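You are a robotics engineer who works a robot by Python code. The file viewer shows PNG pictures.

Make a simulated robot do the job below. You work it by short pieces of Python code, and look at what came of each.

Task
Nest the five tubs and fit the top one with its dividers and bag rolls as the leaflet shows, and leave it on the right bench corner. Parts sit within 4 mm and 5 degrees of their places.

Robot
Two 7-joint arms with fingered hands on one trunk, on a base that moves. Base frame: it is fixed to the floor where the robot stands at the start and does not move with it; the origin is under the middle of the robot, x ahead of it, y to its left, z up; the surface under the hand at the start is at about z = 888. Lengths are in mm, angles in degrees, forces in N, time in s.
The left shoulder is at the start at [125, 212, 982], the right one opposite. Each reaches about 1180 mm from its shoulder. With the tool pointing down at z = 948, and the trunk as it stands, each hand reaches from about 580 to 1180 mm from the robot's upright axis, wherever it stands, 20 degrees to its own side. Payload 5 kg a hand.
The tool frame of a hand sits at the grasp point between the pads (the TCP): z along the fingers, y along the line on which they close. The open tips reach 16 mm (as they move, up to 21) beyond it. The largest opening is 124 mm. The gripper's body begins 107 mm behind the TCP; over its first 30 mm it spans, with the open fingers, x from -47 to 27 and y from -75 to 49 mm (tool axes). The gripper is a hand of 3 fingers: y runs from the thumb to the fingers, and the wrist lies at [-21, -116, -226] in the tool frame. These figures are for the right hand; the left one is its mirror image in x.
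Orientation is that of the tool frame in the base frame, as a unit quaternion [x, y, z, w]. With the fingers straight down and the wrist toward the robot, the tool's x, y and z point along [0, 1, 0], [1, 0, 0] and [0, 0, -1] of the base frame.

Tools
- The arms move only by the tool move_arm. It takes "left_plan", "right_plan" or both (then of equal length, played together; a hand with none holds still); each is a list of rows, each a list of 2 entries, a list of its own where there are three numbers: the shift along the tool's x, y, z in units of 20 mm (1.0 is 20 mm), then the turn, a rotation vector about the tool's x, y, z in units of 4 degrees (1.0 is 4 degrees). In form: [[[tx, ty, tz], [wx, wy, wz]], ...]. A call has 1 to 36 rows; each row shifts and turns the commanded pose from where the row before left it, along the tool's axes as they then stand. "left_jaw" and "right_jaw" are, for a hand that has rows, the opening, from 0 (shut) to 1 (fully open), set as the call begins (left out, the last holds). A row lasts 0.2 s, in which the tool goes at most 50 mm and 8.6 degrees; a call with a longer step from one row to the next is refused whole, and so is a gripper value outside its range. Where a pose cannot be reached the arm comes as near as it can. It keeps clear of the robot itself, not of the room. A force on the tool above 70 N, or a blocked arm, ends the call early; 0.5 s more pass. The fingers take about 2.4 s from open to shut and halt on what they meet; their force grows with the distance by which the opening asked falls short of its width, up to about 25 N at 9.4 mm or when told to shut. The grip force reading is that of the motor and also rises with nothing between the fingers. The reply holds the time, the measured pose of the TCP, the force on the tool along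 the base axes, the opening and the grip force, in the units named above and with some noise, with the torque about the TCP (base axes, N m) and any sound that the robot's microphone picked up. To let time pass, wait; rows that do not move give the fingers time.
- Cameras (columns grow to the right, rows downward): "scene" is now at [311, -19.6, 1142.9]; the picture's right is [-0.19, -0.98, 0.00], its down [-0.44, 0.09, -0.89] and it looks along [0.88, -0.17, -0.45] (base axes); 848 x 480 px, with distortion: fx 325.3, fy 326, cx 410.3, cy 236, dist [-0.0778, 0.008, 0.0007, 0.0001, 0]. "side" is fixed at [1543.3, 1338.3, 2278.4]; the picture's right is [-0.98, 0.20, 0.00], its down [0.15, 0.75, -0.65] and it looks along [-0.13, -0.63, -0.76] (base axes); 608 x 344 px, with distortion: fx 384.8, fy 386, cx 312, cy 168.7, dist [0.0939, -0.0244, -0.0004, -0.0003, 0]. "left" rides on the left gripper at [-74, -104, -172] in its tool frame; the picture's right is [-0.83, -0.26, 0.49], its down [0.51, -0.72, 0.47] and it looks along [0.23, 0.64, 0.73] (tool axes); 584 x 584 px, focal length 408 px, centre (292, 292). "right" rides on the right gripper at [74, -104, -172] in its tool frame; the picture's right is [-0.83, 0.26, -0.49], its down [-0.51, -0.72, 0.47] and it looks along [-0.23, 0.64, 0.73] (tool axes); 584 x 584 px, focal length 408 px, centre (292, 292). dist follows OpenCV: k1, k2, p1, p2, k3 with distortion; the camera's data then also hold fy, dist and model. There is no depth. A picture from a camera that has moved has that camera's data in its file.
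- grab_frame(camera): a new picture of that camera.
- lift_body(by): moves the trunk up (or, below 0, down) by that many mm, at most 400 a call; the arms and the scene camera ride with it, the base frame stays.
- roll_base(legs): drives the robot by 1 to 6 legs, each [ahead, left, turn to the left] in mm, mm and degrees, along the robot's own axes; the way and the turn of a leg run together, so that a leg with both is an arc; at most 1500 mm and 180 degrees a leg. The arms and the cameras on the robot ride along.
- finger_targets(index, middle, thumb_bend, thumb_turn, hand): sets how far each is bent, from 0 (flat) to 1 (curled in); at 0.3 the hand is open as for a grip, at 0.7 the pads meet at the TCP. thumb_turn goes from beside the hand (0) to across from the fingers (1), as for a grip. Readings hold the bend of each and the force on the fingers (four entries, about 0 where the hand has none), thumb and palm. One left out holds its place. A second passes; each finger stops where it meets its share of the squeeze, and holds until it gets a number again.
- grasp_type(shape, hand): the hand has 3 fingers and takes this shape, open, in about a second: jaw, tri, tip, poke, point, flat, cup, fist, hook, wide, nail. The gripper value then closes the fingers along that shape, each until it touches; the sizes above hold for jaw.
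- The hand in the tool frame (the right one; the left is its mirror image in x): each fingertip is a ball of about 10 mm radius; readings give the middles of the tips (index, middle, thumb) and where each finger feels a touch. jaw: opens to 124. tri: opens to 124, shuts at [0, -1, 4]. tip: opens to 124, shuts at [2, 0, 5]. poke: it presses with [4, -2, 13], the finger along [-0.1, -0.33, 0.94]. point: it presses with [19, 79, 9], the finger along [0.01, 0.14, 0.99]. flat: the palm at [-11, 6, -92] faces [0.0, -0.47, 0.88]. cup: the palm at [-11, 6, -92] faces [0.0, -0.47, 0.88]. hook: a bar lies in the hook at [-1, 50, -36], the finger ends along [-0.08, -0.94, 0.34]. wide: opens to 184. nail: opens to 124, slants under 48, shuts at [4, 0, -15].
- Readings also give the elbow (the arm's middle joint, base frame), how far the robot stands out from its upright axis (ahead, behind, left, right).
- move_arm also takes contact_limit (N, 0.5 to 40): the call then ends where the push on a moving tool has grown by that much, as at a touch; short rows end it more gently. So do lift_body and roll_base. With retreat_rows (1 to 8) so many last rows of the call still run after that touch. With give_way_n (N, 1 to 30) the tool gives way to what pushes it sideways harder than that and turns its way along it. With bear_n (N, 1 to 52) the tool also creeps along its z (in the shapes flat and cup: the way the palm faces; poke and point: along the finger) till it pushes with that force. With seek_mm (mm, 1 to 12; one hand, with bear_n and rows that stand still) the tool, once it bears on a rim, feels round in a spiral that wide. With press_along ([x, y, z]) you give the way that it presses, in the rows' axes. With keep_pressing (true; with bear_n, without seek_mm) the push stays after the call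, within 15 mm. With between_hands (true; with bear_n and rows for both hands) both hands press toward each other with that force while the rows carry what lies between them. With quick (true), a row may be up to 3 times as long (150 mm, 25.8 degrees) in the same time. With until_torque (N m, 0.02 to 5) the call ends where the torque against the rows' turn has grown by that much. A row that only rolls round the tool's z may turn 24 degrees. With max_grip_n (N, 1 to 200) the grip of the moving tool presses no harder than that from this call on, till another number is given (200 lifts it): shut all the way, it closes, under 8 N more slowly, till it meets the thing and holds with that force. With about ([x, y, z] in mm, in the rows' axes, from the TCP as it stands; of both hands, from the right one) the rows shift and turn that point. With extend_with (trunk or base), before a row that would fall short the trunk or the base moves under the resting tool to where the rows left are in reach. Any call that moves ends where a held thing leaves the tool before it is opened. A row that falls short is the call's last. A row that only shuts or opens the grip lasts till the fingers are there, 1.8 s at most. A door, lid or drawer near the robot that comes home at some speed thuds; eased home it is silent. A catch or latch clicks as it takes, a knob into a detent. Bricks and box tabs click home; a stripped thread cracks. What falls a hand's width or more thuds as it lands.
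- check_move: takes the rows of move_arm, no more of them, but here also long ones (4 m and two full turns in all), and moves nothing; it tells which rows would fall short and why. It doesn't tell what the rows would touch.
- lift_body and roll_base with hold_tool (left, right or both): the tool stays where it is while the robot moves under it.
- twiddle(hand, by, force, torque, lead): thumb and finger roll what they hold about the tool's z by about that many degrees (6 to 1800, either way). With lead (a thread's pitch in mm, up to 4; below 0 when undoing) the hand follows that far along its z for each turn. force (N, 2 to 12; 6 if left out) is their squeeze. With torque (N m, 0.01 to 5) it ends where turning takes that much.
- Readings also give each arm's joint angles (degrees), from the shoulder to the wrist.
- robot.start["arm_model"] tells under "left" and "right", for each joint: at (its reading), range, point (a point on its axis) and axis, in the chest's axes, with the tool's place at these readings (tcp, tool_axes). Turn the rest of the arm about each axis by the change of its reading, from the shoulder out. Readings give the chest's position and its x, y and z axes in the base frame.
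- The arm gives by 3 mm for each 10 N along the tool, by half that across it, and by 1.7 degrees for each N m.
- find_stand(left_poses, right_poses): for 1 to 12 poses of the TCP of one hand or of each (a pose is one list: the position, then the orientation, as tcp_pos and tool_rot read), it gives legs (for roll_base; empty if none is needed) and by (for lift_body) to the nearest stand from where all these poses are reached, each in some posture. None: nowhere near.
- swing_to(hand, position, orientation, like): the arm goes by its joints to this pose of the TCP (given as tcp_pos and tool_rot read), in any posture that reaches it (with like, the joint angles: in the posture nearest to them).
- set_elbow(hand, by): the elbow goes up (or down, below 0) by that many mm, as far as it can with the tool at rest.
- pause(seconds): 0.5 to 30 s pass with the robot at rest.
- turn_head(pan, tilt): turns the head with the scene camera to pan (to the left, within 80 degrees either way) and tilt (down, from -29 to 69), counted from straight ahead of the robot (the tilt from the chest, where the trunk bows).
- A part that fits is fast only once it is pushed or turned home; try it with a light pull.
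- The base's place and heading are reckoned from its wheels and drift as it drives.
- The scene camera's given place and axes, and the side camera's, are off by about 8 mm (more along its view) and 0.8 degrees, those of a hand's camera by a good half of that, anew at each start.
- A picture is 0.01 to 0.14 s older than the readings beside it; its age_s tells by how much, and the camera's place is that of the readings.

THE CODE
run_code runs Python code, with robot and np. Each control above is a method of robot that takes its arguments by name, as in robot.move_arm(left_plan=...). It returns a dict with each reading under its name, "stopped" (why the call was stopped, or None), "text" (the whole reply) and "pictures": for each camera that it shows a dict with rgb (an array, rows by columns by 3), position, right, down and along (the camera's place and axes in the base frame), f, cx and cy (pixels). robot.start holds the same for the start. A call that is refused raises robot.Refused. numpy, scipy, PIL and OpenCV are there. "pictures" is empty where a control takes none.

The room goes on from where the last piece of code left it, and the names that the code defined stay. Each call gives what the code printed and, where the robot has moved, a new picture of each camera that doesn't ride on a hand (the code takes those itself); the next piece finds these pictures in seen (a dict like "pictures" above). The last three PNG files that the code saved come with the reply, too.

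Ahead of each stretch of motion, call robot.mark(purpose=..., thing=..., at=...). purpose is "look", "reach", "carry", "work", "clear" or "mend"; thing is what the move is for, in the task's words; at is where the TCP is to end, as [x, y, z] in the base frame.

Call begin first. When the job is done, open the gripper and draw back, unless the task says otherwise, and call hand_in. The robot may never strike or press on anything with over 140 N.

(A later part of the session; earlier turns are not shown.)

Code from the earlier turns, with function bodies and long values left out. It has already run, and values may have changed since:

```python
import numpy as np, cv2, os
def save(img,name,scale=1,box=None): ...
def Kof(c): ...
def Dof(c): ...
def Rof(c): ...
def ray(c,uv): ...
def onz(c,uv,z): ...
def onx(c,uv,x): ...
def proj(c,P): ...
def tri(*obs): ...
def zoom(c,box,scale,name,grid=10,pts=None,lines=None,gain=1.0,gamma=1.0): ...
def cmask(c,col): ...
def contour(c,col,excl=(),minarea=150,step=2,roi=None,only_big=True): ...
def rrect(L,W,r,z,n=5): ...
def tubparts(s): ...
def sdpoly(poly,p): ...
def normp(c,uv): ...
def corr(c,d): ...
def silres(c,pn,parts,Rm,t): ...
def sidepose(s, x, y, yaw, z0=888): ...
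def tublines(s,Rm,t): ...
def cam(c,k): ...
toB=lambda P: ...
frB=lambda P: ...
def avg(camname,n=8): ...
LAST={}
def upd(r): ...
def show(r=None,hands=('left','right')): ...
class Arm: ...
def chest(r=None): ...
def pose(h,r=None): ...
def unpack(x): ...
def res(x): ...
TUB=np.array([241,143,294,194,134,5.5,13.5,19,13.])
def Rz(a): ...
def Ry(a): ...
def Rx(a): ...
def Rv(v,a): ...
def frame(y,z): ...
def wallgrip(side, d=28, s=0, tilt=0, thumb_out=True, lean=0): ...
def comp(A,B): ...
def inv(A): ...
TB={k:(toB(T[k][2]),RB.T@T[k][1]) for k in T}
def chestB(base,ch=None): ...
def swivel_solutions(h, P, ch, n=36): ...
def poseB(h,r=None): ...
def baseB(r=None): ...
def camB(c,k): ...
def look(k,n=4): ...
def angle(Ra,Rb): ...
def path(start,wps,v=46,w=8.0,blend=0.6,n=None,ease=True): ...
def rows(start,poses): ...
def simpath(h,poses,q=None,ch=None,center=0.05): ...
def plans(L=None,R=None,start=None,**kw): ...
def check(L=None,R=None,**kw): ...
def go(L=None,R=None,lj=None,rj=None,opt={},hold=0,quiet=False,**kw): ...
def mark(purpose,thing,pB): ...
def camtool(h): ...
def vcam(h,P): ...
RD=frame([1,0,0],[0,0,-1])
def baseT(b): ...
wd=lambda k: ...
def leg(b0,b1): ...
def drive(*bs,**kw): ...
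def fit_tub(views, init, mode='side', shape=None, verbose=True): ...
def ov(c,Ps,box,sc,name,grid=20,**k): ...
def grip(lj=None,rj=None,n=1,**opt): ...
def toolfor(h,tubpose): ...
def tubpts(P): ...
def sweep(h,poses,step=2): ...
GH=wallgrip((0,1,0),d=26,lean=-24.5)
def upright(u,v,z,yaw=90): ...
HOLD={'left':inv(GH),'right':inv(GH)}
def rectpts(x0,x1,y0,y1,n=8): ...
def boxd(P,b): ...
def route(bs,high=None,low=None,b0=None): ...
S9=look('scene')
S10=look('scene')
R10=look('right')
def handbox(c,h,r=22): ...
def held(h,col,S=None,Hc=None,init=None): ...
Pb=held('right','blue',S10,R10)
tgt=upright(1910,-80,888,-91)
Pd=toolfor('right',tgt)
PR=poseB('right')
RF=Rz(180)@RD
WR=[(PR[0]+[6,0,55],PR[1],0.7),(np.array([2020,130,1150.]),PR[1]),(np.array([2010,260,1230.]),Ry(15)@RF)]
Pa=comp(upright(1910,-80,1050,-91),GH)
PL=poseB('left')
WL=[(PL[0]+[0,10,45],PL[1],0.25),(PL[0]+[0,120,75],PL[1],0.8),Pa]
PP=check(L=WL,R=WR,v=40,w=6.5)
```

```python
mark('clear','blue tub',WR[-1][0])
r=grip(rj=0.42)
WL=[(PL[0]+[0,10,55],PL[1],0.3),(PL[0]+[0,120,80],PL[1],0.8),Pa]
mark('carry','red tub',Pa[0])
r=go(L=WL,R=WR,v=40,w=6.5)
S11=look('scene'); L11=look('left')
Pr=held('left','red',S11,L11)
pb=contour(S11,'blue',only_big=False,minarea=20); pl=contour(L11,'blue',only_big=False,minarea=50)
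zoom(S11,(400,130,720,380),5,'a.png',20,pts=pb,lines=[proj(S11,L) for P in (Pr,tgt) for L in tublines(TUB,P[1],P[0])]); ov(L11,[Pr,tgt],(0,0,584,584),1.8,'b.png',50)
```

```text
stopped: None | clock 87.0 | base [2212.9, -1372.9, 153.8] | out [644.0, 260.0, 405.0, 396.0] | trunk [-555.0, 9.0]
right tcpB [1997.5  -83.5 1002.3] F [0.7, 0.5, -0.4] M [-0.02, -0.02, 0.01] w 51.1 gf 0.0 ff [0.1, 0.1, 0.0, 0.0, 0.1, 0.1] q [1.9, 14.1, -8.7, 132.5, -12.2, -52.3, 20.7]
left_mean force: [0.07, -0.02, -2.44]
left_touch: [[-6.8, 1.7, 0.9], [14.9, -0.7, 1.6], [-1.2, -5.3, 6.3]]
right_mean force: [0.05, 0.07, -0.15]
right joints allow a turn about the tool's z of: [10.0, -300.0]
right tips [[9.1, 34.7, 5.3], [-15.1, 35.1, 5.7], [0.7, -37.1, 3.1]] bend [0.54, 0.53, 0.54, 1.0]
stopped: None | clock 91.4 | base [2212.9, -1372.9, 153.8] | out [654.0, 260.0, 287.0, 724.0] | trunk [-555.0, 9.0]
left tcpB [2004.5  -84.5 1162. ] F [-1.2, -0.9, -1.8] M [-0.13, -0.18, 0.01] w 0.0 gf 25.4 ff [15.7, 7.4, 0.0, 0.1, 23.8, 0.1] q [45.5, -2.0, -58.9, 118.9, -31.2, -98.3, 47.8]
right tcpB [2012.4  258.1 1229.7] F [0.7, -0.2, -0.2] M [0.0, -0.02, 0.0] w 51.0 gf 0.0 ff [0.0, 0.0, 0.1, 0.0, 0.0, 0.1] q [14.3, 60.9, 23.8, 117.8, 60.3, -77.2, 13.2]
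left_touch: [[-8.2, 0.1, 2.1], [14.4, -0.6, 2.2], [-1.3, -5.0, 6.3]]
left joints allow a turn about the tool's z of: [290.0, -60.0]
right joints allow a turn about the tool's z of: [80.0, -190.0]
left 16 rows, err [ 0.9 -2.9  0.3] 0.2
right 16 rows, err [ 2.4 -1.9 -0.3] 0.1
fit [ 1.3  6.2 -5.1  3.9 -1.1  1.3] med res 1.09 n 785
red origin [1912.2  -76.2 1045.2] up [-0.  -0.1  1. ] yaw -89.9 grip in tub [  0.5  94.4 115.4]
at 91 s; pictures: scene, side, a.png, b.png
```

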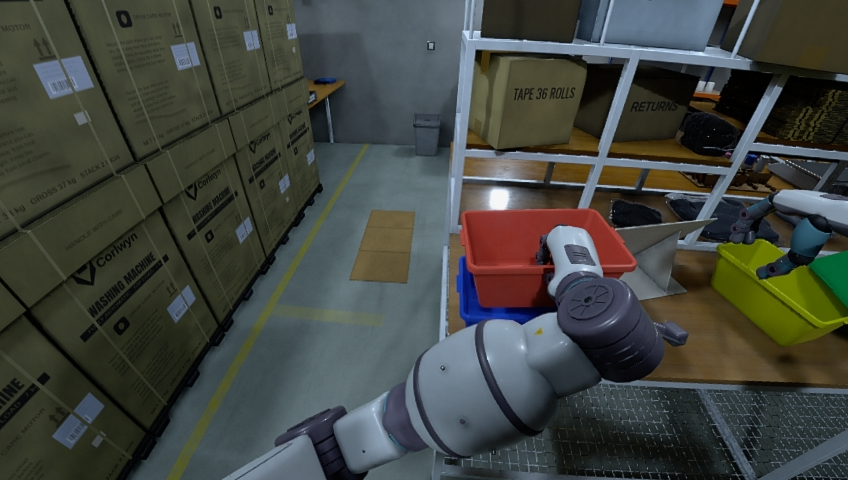

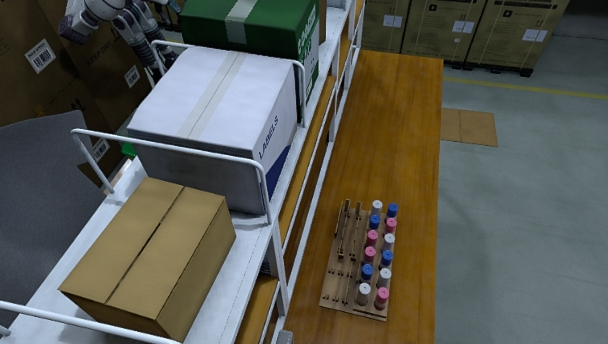

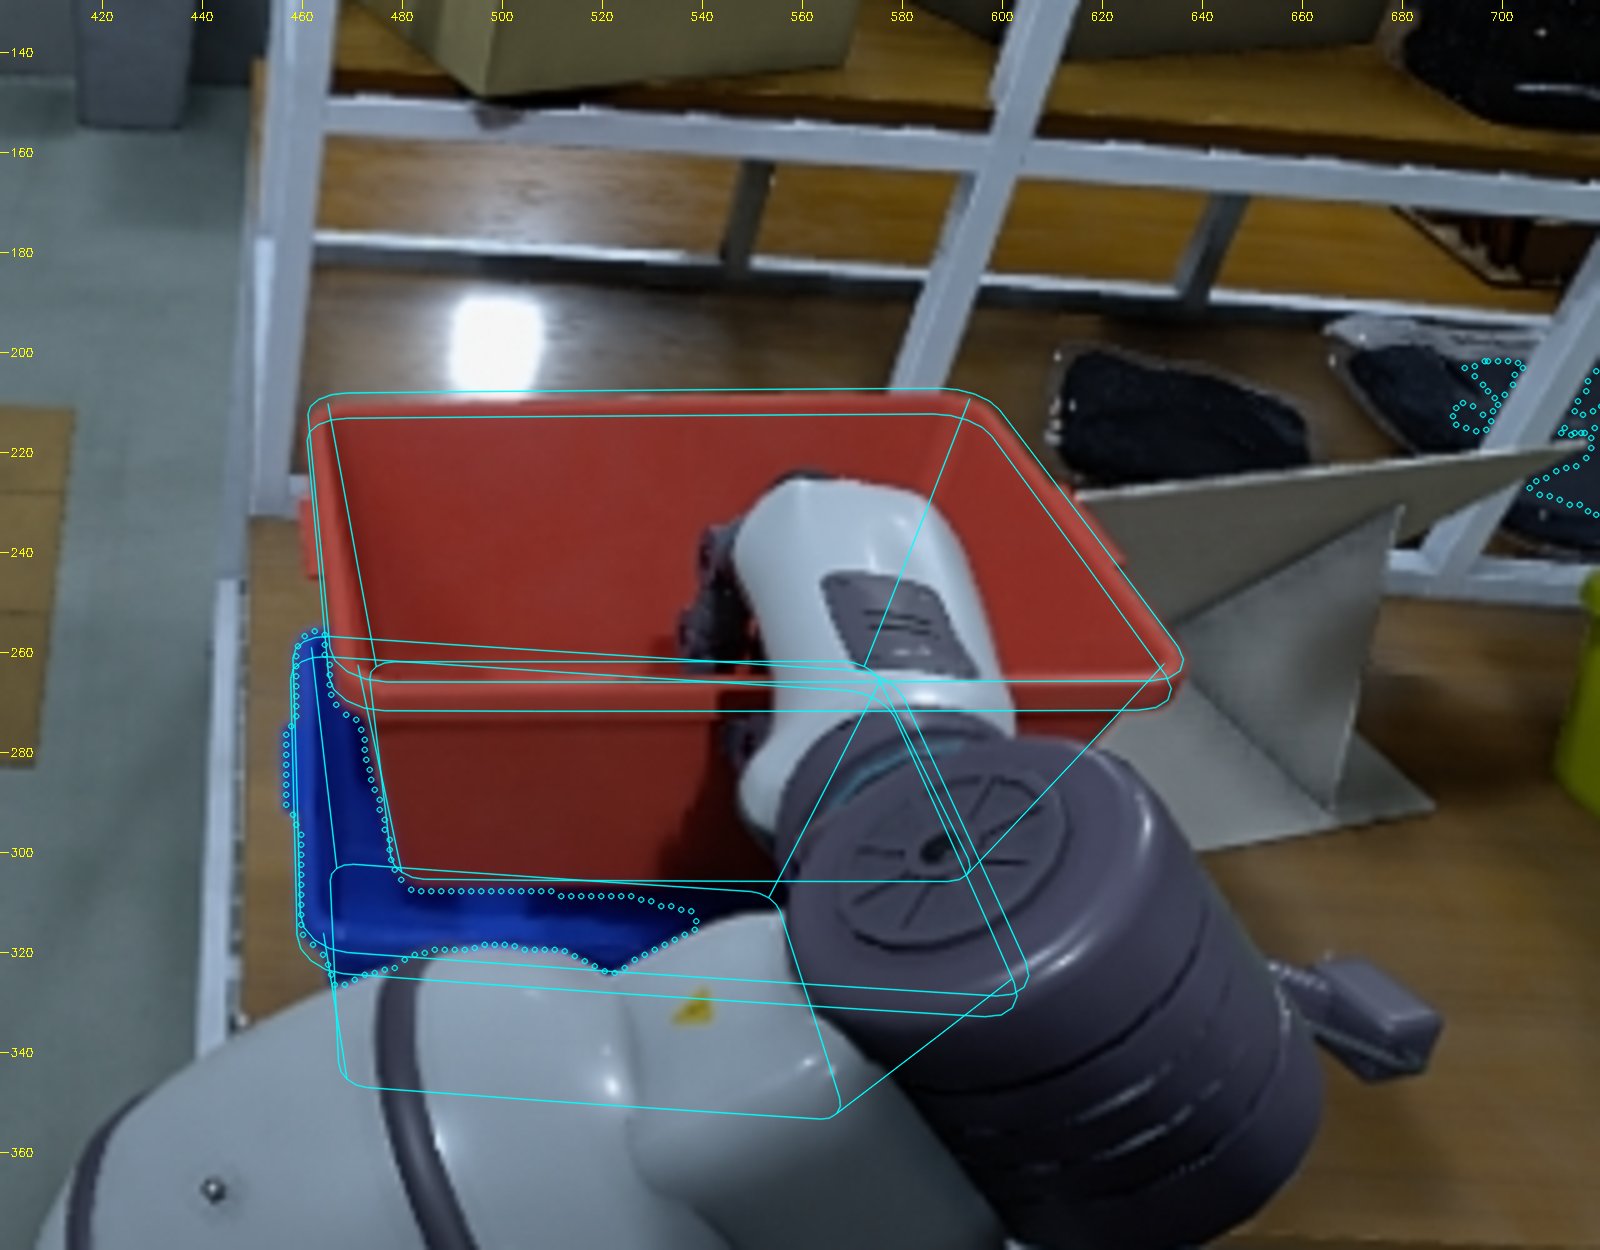

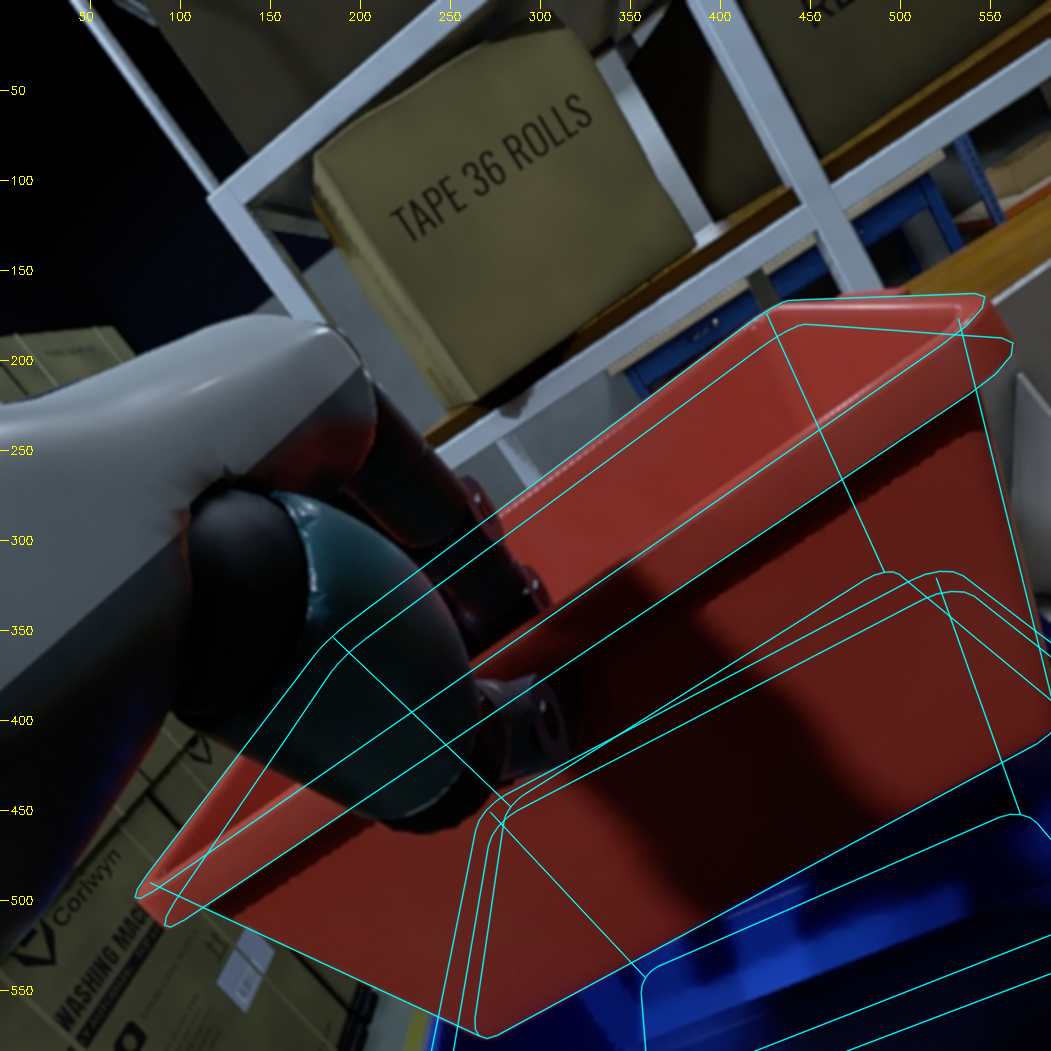

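```python
STK=np.array([1907,-80.]); SY=-91
P1=toolfor('left',upright(*STK,1000,SY)); P2=toolfor('left',upright(*STK,937,SY))
print(P2[0])
mark('carry','red tub',P2[0])
r=go(L=[P1,P2+(0.6,)],v=30)
S12=look('scene'); ov(S12,[upright(*STK,888,SY),comp(poseB('left'),HOLD['left'])],(400,170,720,400),4,'a.png')
L12=look('left'); zoom(L12,(150,250,584,584),2.5,'b.png',20,gain=1.6)
```

```text
[2001.3  -82.2 1052.4]
stopped: None | clock 93.3 | base [2212.9, -1372.9, 153.8] | out [654.0, 260.0, 293.0, 724.0] | trunk [-555.0, 9.0]
left tcpB [1999.7  -79.6 1053.8] F [0.7, -0.1, -2.3] M [-0.06, -0.14, 0.02] w 0.0 gf 24.9 ff [15.3, 7.0, 0.0, 0.1, 23.2, 0.1] q [40.7, 2.9, -64.9, 113.2, -35.9, -90.1, 54.5]
left_touch: [[-8.5, 0.2, 1.6], [16.3, 0.0, 2.4], [-0.5, -5.2, 5.8]]
left joints allow a turn about the tool's z of: [290.0, -70.0]
left 7 rows, err [-1.7  2.5  1.4] 0.4
at 93 s; pictures: scene, side, a.png, b.png
```

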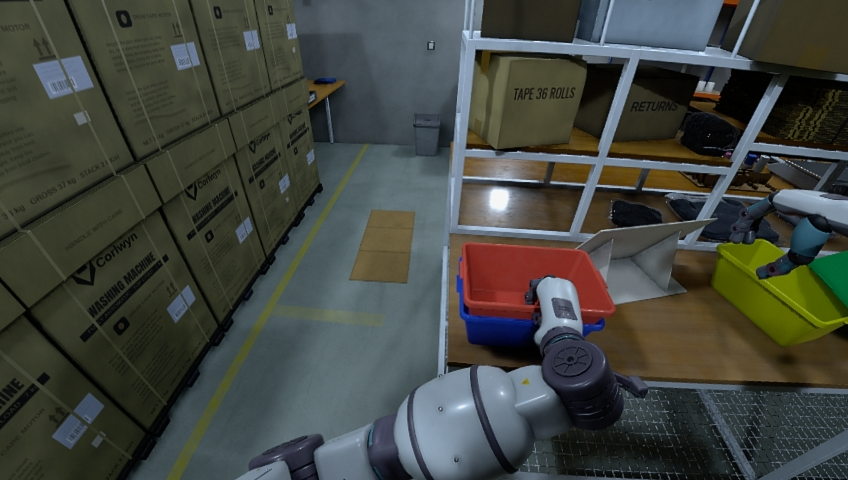

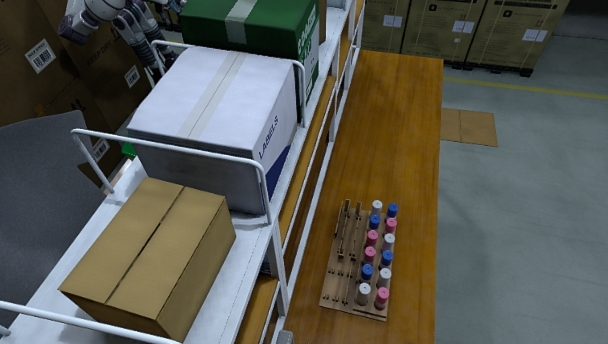

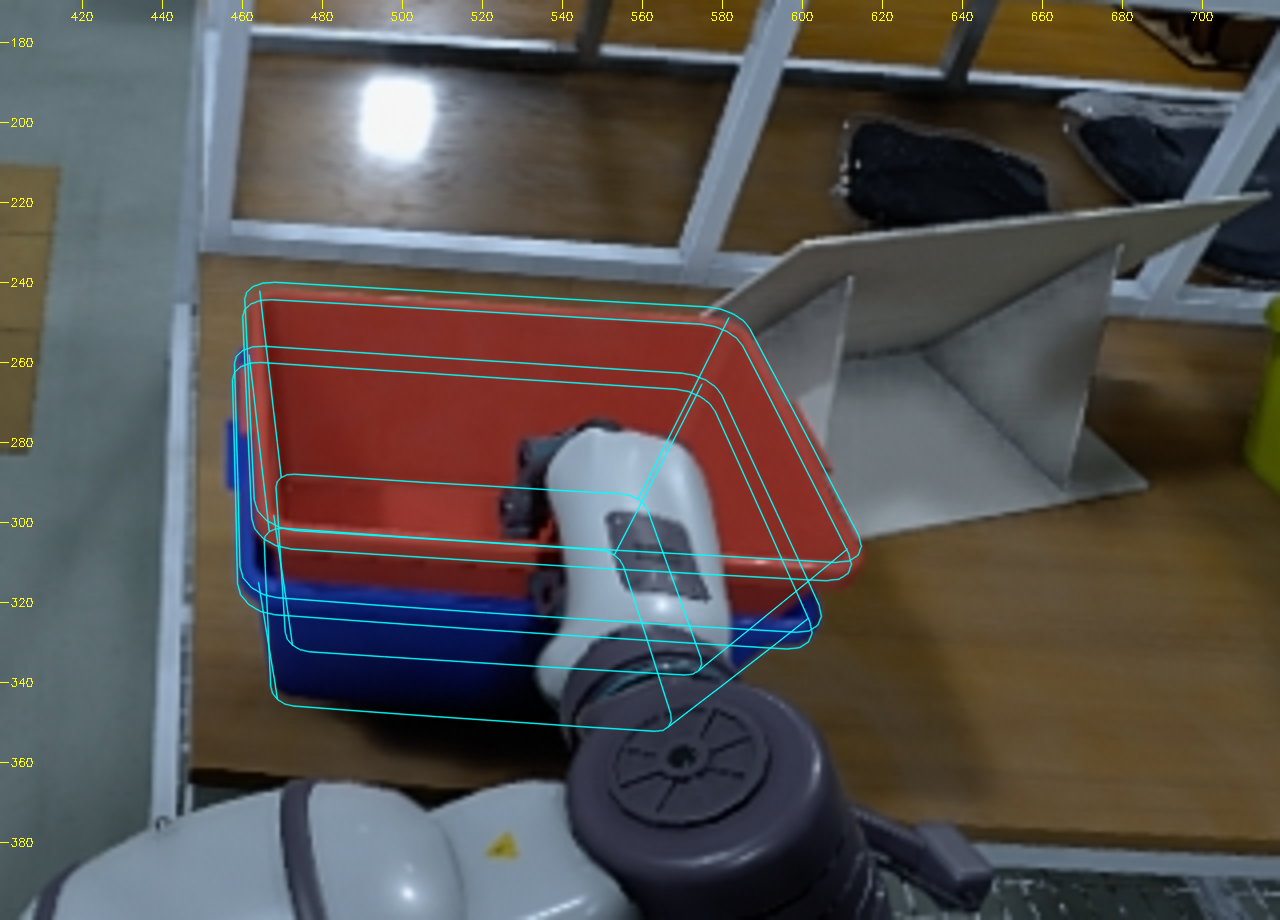

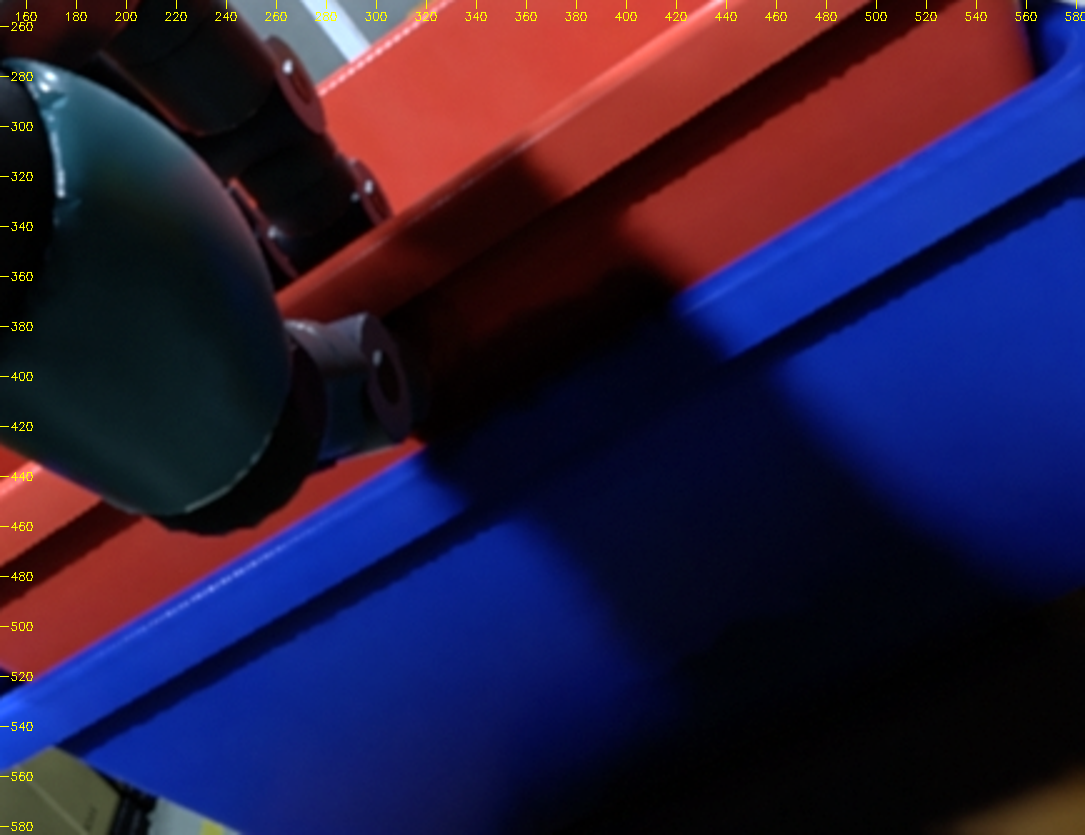

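```python
mark('clear','red tub',poseB('left')[0])
r=grip(lj=0.42)
S13=look('scene'); L13=look('left'); zoom(L13,(150,250,584,584),2.5,'b.png',20,gain=1.6)
TB['green']=(TB['green'][0]+[15,10,0],TB['green'][1])
base2=np.array([2460,850,179.])
def bottomgrip(d=18,s=0,lean=0): return np.array([s,0,d]),frame([0,-1,0],[0,0,1])@Rx(lean)
GG=comp(TB['green'],bottomgrip())
print('grip',GG[0],swivel_solutions('right',GG,chestB(base2))[0])
for yaw in(0,-25,-45):
  for el in(0,-20):
    # opening toward -v (yawed toward the rack for yaw<0), Y up
    Z=Rz(yaw)@np.array([0,-np.cos(np.radians(el)),np.sin(np.radians(el))]); Rm=frame([0,0,1],Z)
    for ctr in([1900,870,1160],[1850,870,1160]):
        P=(np.array(ctr)-Z*67,Rm); a=comp(P,bottomgrip()); b=comp(P,wallgrip((0,1,0),d=26,lean=-20))
        sa=swivel_solutions('right',a,chestB(base2)); sb=swivel_solutions('left',b,chestB(base2))
        print(yaw,el,ctr,'R',(sa[0][0].round(),sa[0][1].round(),sa[0][2].round()) if sa else None,'L',(sb[0][0].round(),sb[0][1].round(),sb[0][2].round()) if sb else None)
```

```text
stopped: None | clock 95.4 | base [2212.9, -1372.9, 153.8] | out [654.0, 260.0, 293.0, 724.0] | trunk [-555.0, 9.0]
left tcpB [1999.7  -79.9 1053.5] F [-0.9, 0.7, -0.7] M [-0.02, -0.01, -0.04] w 53.3 gf 0.1 ff [0.1, 0.0, 0.0, 0.1, 0.0, 0.0] q [40.8, 2.8, -64.9, 113.0, -35.8, -90.3, 54.1]
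left_mean force: [0.17, 0.0, -0.95]
right_mean force: [-0.01, 0.0, 0.02]
left joints allow a turn about the tool's z of: [290.0, -70.0]
left tips [[-7.7, 35.7, 4.4], [15.9, 35.9, 4.3], [0.2, -36.9, 3.4]] bend [0.53, 0.53, 0.53, 1.0]
grip [1903.7  870.7 1071.4] (np.float64(9.41991320898174), array([ 62.5,  48.1, -68.9, 134.6,  24. , -73.2, 100.2]), array([2175.9, 1398.7, 1173.1]))
0 0 [1900, 870, 1160] R (np.float64(28.0), array([ 61.,  58., -55., 116., 110., -60., 132.]), array([2231., 1456., 1214.])) L (np.float64(24.0), array([ 86.,  47., -61., 118., -82.,  91., -18.]), array([2094.,  317., 1305.]))
0 0 [1850, 870, 1160] R (np.float64(35.0), array([ 49.,  44., -33., 109., 100., -77., 134.]), array([2208., 1383., 1113.])) L (np.float64(24.0), array([ 88.,  44., -62., 110., -82.,  91., -23.]), array([2079.,  333., 1311.]))
0 -20 [1900, 870, 1160] R (np.float64(25.0), array([ 64.,  50., -47., 119., -86.,  85., -30.]), array([2176., 1412., 1198.])) L (np.float64(24.0), array([ 75.,  58., -58., 120., 106., -69., 147.]), array([2176.,  252., 1273.]))
0 -20 [1850, 870, 1160] R (np.float64(30.0), array([ 68.,  47., -49., 111., -86.,  85., -35.]), array([2151., 1394., 1205.])) L (np.float64(32.0), array([100.,  58., -88., 112., 118., -58., 138.]), array([2154.,  256., 1373.]))
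-25 0 [1900, 870, 1160] R (np.float64(11.0), array([ 25.,  27.,  -8., 133.,  67., -89., 161.]), array([2306., 1273.,  966.])) L (np.float64(37.0), array([114.,  45., -97., 106., 119., -78., 124.]), array([2088.,  329., 1458.]))
-25 0 [1850, 870, 1160] R (np.float64(18.0), array([  39.,   46.,  -28.,  126., -105.,   66.,  -14.]), array([2264., 1398., 1086.])) L (np.float64(35.0), array([113.,  42., -96.,  97., 119., -80., 120.]), array([2069.,  352., 1453.]))
-25 -20 [1900, 870, 1160] R (np.float64(12.0), array([  61.,   52.,  -46.,  132., -102.,   81.,    3.]), array([2196., 1424., 1191.])) L (np.float64(36.0), array([ 91.,  50., -76., 101., 124., -79., 115.]), array([2109.,  297., 1330.]))
-25 -20 [1850, 870, 1160] R (np.float64(19.0), array([  64.,   49.,  -48.,  125., -101.,   80.,   -1.]), array([2174., 1409., 1195.])) L (np.float64(30.0), array([104.,  47., -94.,  92., 134., -75., 105.]), array([2086.,  320., 1395.]))
-45 0 [1900, 870, 1160] R None L (np.float64(29.0), array([112.,  39., -96.,  96., 122., -86., 102.]), array([2053.,  373., 1453.]))
-45 0 [1850, 870, 1160] R (np.float64(7.0), array([  74.,   60.,  -76.,  137.,   44.,  -48., -140.]), array([2216., 1463., 1261.])) L (np.float64(26.0), array([111.,  35., -95.,  86., 121., -89.,  98.]), array([2036.,  400., 1448.]))
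-45 -20 [1900, 870, 1160] R (np.float64(4.0), array([  81.,   55.,  -71.,  140.,   66.,  -74., -142.]), array([2166., 1435., 1286.])) L (np.float64(27.0), array([103.,  40., -94.,  85., 135., -88.,  90.]), array([2051.,  365., 1394.]))
-45 -20 [1850, 870, 1160] R (np.float64(11.0), array([  83.,   53.,  -72.,  133.,   68.,  -72., -147.]), array([2153., 1426., 1290.])) L (np.float64(22.0), array([102.,  35., -93.,  75., 135., -93.,  87.]), array([2029.,  400., 1389.]))
at 95 s; pictures: scene, side, b.png
```

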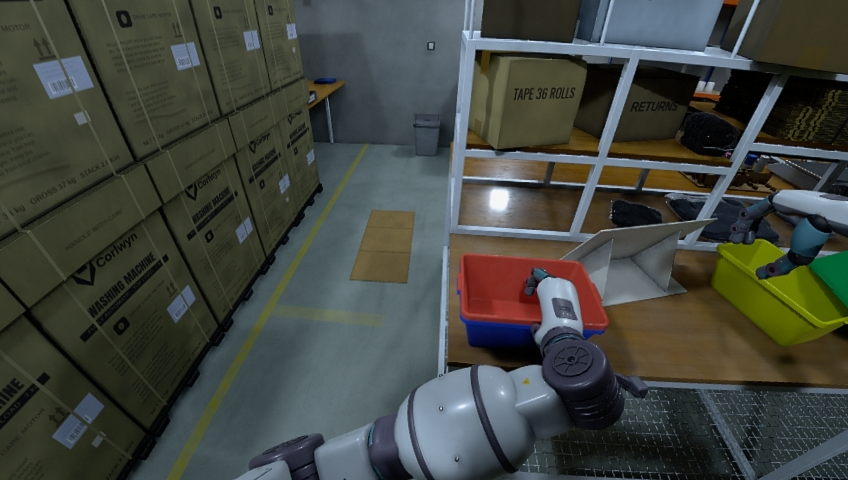

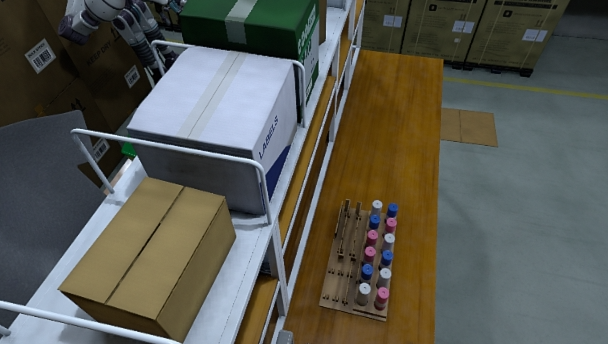

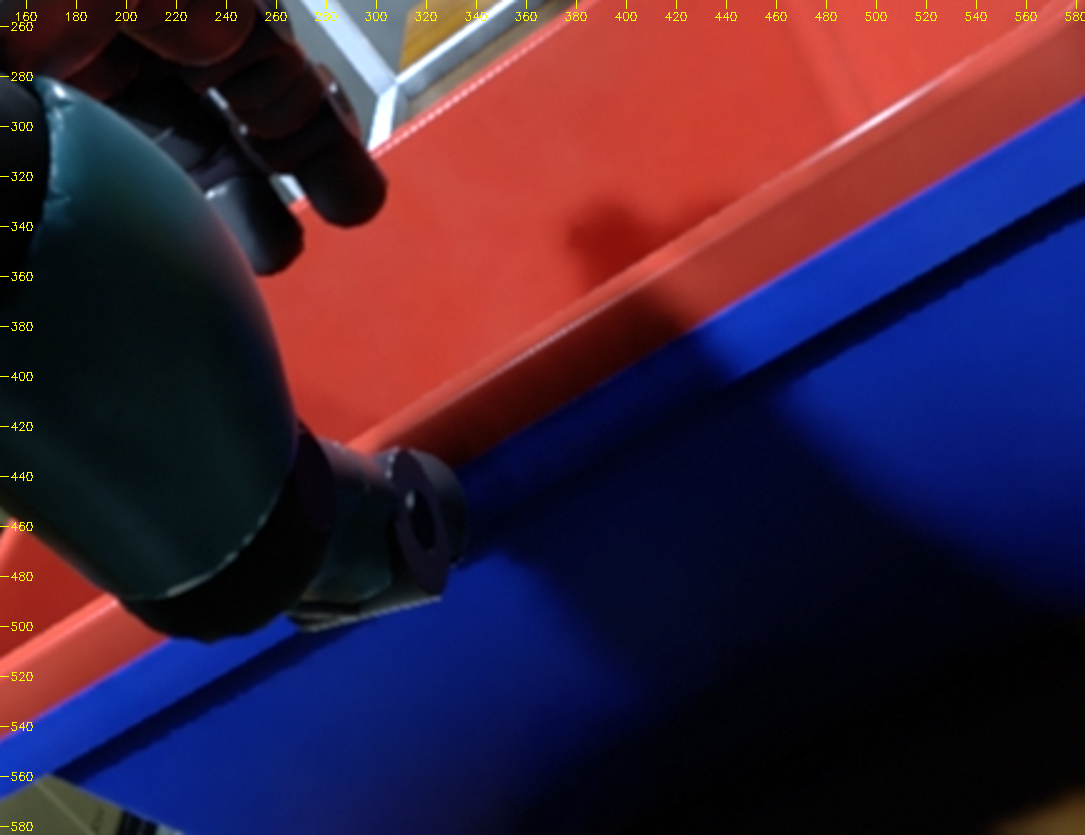

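```python
base2=np.array([2465,850,179.])
X=comp(baseT(baseB()),inv(baseT(base2)))
Zg=Rz(-10)@np.array([0,-1,0.]); HO=(np.array([1860,870,1160])-Zg*67,frame([0,0,1],Zg))
hb=comp(HO,wallgrip((0,1,0),d=26,lean=-20))
PL=poseB('left')
WL=[(PL[0]+[8,0,60],PL[1]),(PL[0]+[-5,-130,150],Rz(-30)@Ry(-15)@PL[1]),comp(X,(hb[0]+[10,-170,20],hb[1]))]
WR=[(poseB('right')[0]+[-10,-80,0],poseB('right')[1],0.3),comp(X,(np.array([1885,915,1225.]),GG[1]))]
PP=check(L=WL,R=WR)
for h in PP:
    for (q,ep,er,pts),P in list(zip(simpath(h,PP[h]),PP[h]))[::3]: print(h,P[0],q,round(ep),pts[3],pts[5])
HIGH=rectpts(200,720,-330,330); LOW=np.r_[rectpts(-260,200,-230,230)]
route([(2470,-120,179),base2])
```

```text
24 rows: every row is in reach
left fingertips at the last pose, as now bent (base frame): [[1572.0, -1300.0, 1238.0], [1592.0, -1314.0, 1238.0], [1599.0, -1275.0, 1301.0]]
right fingertips at the last pose, as now bent (base frame): [[1682.0, -1054.0, 1229.0], [1692.0, -1036.0, 1217.0], [1745.0, -1088.0, 1219.0]]
left [2002.7  -80.1 1076.5] [ 40.9   1.5 -63.2 114.6 -35.5 -91.4  51. ] 0 [2307.4 -478.7  971.9] [2228.6 -102.  1191.4]
left [2001.4 -142.  1156.5] [ 44.4   6.4 -49.6 126.6  -9.7 -92.3  33.5] 0 [2277.2 -524.4  993.7] [2200.1 -212.7 1299. ]
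left [1994.3 -221.3 1206.1] [ 51.7  15.4 -36.1 128.8  24.1 -95.6  28.4] 0 [2234.3 -604.5 1046.9] [2144.1 -328.6 1381.5]
left [1992.7 -270.1 1218.6] [  57.1   19.9  -34.3  127.    32.9 -105.9   49.7] 0 [2212.2 -640.8 1086.8] [2122.1 -360.8 1418. ]
left [1991.1 -318.5 1230.8] [  64.5   29.   -36.8  123.6   49.1 -109.3   74.3] 0 [2201.2 -710.5 1150.9] [2091.4 -402.  1449.2]
left [1989.6 -366.9 1243. ] [  73.3   40.3  -43.9  119.    68.4 -105.4   96.4] 0 [2215.1 -787.9 1228.5] [2056.3 -454.  1472.5]
left [1988.  -415.4 1255.2] [  80.9   49.5  -51.8  113.7   85.8 -100.5  112.1] 0 [2246.2 -843.4 1288.2] [2022.1 -516.5 1486.1]
left [1986.4 -463.8 1267.3] [ 86.4  56.6 -58.6 108.3 101.  -97.3 124.3] 0 [2282.  -880.7 1325.1] [1994.  -587.1 1489.8]
right [2011.7  253.8 1229.3] [ 13.7  62.1  23.3 118.3  60.5 -76.2  14.6] 0 [2536.3  350.8 1162.3] [2182.1  274.5 1417.2]
right [2008.6  229.  1229.3] [ 13.1  65.4  20.2 120.3  60.1 -73.7  19.7] 0 [2539.6  361.6 1185.4] [2179.   249.7 1417.2]
right [2005.3  202.2 1229.3] [ 14.   68.9  15.9 122.4  59.3 -71.4  25.3] 0 [2538.3  371.1 1210.4] [2175.6  222.9 1417.2]
right [2002.7  164.8 1229.1] [ 18.1  72.4   8.5 124.9  58.4 -69.6  32.8] 0 [2529.8  379.1 1237.8] [2172.3  188.7 1417.3]
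right [2003.5   79.  1228.3] [ 33.3  70.3  -7.9 129.4  56.4 -73.4  45.6] 0 [2486.2  370.9 1233.7] [2169.2  121.3 1416.7]
right [2004.7  -11.1 1227.3] [ 44.6  62.5 -19.1 132.7  53.  -80.2  56.6] 0 [2424.3  342.  1201.6] [2166.5   50.7 1413.7]
right [2005.9 -101.2 1226.3] [ 52.6  54.7 -28.9 134.7  49.2 -84.7  68.1] 0 [2362.7  304.2 1180.9] [2164.1  -20.1 1408.4]
right [2007.1 -190.8 1225.4] [ 58.6  46.8 -38.  135.1  44.8 -87.2  79.6] 0 [2305.2  258.4 1168.9] [2162.3  -91.1 1400.7]
(2470, -120, 179) [ 121. -170.   -0.] {'bench': 243, 'rack': 236, 'leaf': -1, 'bulk1': 149, 'bulk2': 125}
[2465.  850.  179.] [  22. -970.    0.] {'bench': 236, 'rack': 227, 'leaf': -15, 'bulk1': 266, 'bulk2': 64}
at 95 s; pictures: scene, side
```

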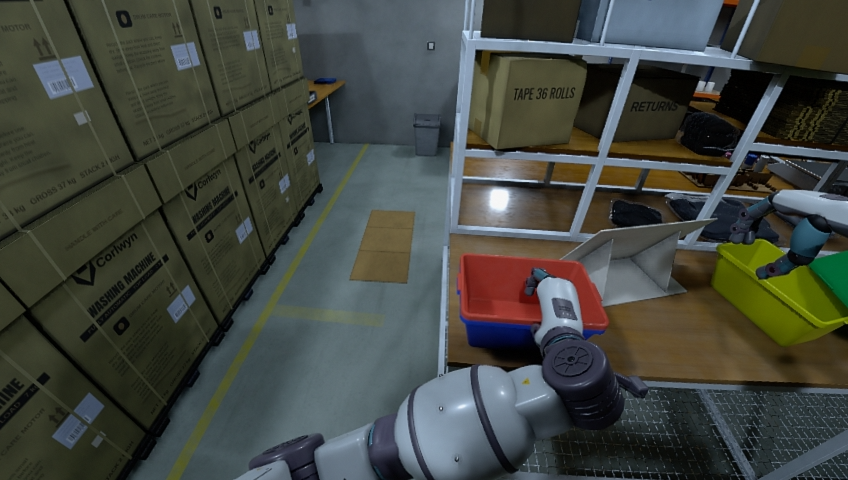

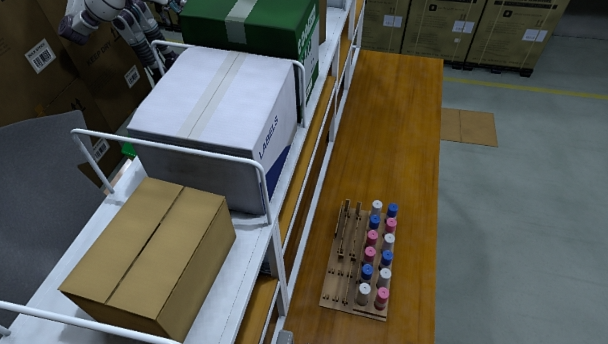

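```python
mark('reach','green tub',WR[-1][0])
r=go(L=WL,R=WR,rj=1.0)
S14=look('scene'); R14=look('right')
zoom(S14,(400,200,720,400),4,'a.png',20); zoom(R14,(0,0,584,584),1.5,'b.png',50)
if not r['stopped']:
    mark('reach','green tub',[1885,915,1225])
    r=drive(np.array([2465,-110,179.]))
    S15=look('scene'); zoom(S15,(0,0,848,480),2,'c.png',50,gamma=.8)
```

```text
stopped: None | clock 101.4 | base [2212.9, -1372.9, 153.8] | out [703.0, 260.0, 684.0, 520.0] | trunk [-555.0, 9.0]
left tcpB [1988.3 -486.7 1272.1] F [-0.4, 0.1, -0.5] M [0.01, -0.01, 0.0] w 52.8 gf 0.1 ff [0.0, 0.1, 0.0, 0.0, 0.0, 0.0] q [75.4, 54.8, -43.8, 106.2, 102.2, -104.6, 132.3]
right tcpB [2010.1 -226.1 1222.1] F [-0.4, 0.7, 0.6] M [-0.04, -0.03, 0.0] w 119.1 gf 0.1 ff [0.0, 0.0, 0.1, 0.1, 0.1, 0.0] q [48.3, 29.1, -25.4, 135.0, 35.6, -99.6, 69.9]
left joints allow a turn about the tool's z of: [290.0, -80.0]
right joints allow a turn about the tool's z of: [80.0, -250.0]
left 24 rows, err [ 2.6  1.  -1.3] 0.4
right 24 rows, err [ 2.5  2.3 -2.9] 0.2
stopped: None | clock 103.8 | base [2177.9, -1156.9, 153.5] | out [702.0, 260.0, 686.0, 519.0] | trunk [-555.0, 9.0]
left tcpB [1862.9 -306.3 1273. ] F [-0.2, 0.1, 0.4] M [0.02, -0.02, -0.01] w 52.8 gf 0.1 ff [0.1, 0.0, 0.0, 0.0, 0.0, 0.1] q [75.4, 54.8, -43.8, 106.2, 102.2, -104.6, 132.3]
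right tcpB [1884.2  -46.2 1224.5] F [0.4, -0.8, 0.4] M [0.06, -0.04, -0.03] w 119.1 gf 0.0 ff [0.1, 0.1, 0.0, 0.0, 0.0, 0.0] q [48.3, 29.1, -25.4, 135.0, 35.7, -99.6, 69.9]
baseB [2463.6 -111.4  178.9] asked [2465. -110.  179.]
at 104 s; pictures: scene, side, a.png, b.png, c.png
```

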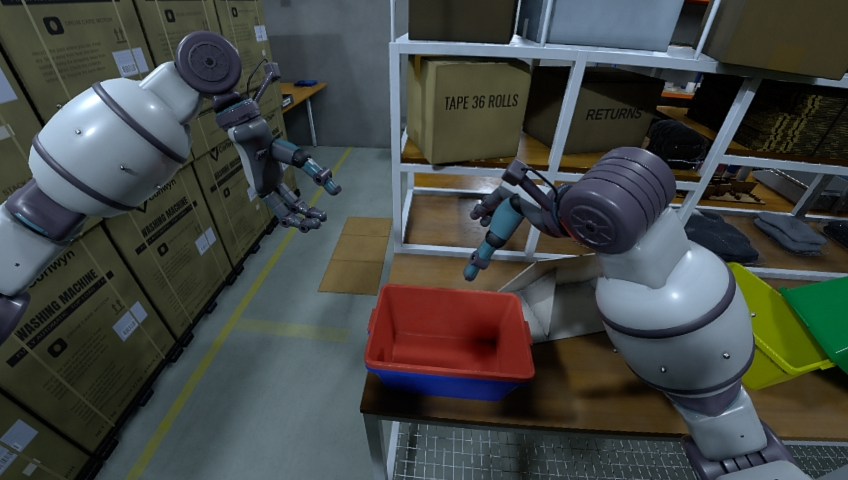

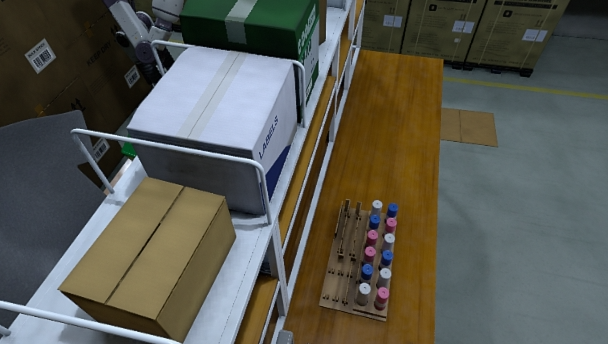

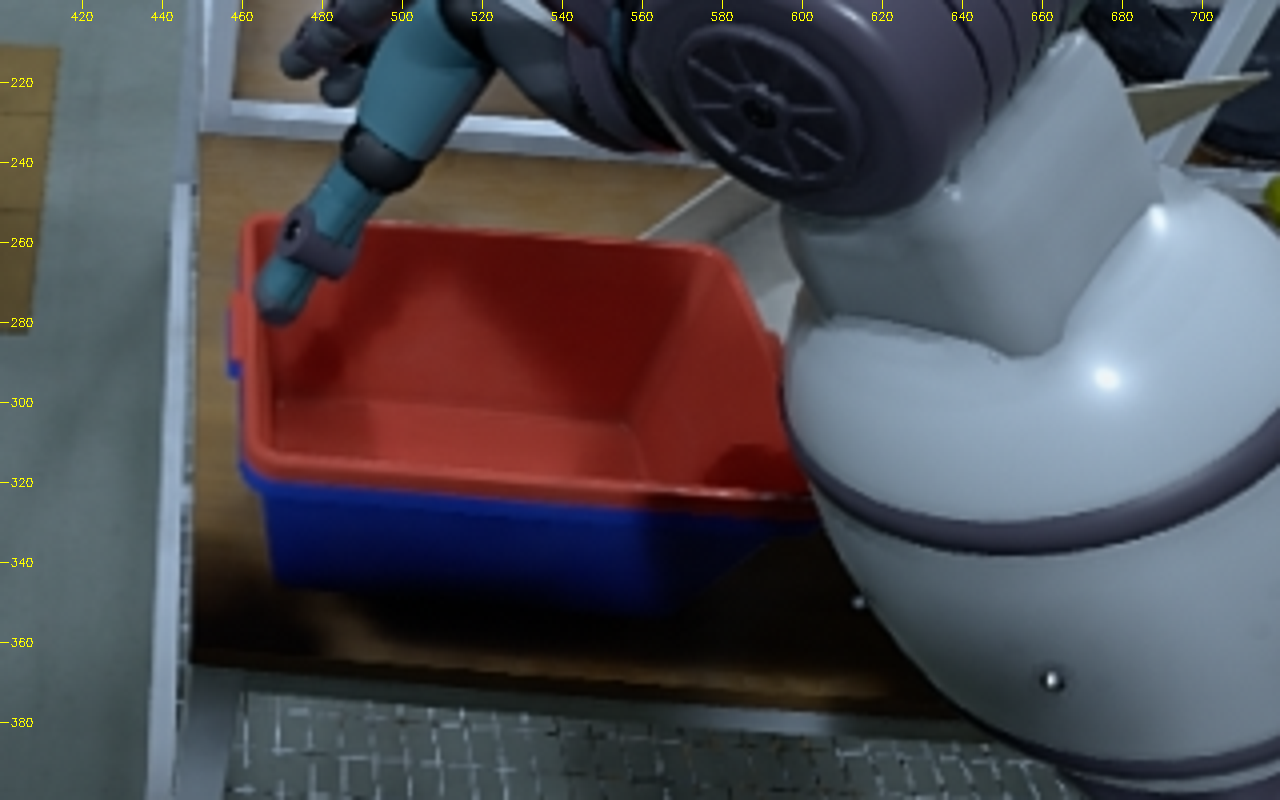

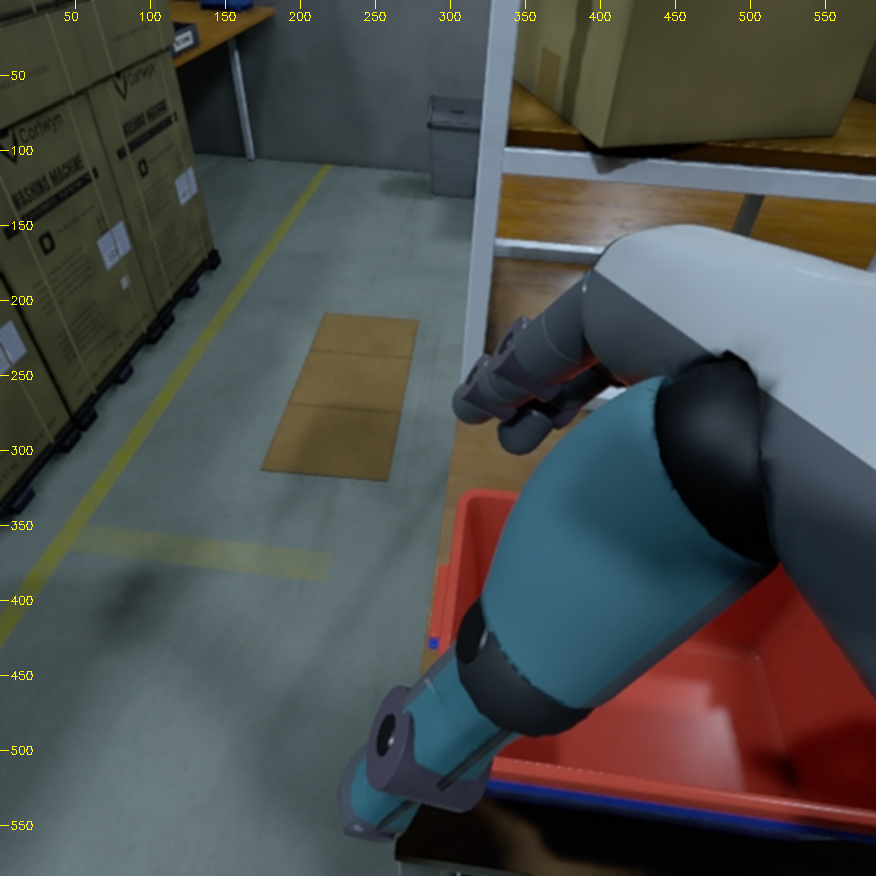

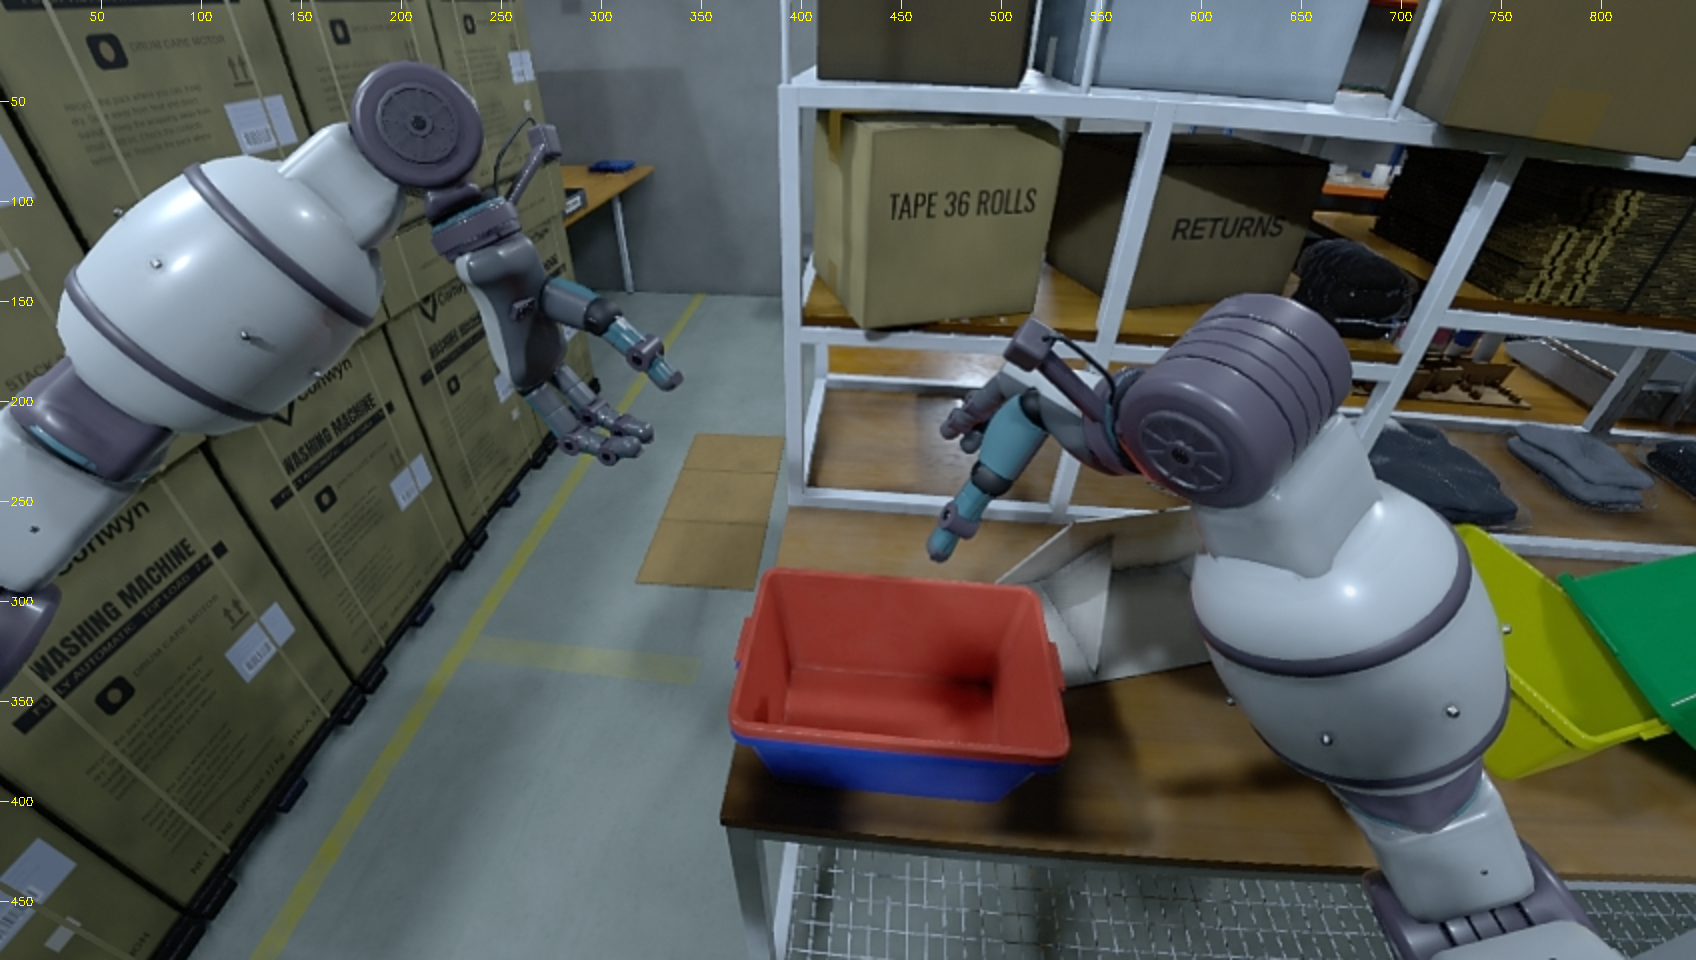

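```python
E=onz(S15,[(361,409),(520,420),(680,430),(846,436)],888); print(E, toB(LAST['right_elbow']))
r=drive(np.array([2475,850,178.8]))
S16=look('scene'); R16=look('right'); L16=look('left')
zoom(S16,(0,0,848,480),2,'a.png',50,gamma=.8); ov(R16,[TB['green']],(0,0,584,584),1.5,'b.png',50); ov(L16,[TB['green']],(0,0,584,584),1.5,'c.png',50)
```

```text
[[2023.4 -245.1  888. ]
 [2022.2   75.2  888. ]
 [2032.5  400.9  888. ]
 [2045.   769.8  888. ]] [2167.2  325.6 1063. ]
stopped: None | clock 112.3 | base [2600.6, -304.5, 152.1] | out [703.0, 260.0, 683.0, 521.0] | trunk [-555.0, 9.0]
left tcpB [1873.3  661.9 1273.3] F [0.0, -0.3, 0.6] M [-0.04, -0.02, 0.03] w 52.8 gf 0.1 ff [0.1, 0.0, 0.0, 0.0, 0.0, 0.0] q [75.4, 54.8, -43.8, 106.2, 102.2, -104.6, 132.3]
right tcpB [1901.8  920.9 1224.1] F [0.4, 0.5, 1.0] M [-0.04, 0.01, 0.04] w 119.1 gf 0.0 ff [0.0, 0.0, 0.1, 0.0, 0.1, 0.0] q [48.3, 29.1, -25.4, 135.0, 35.7, -99.6, 69.9]
baseB [2480.   839.9  177.5] asked [2475.   850.   178.8]
at 112 s; pictures: scene, side, a.png, b.png, c.png
```

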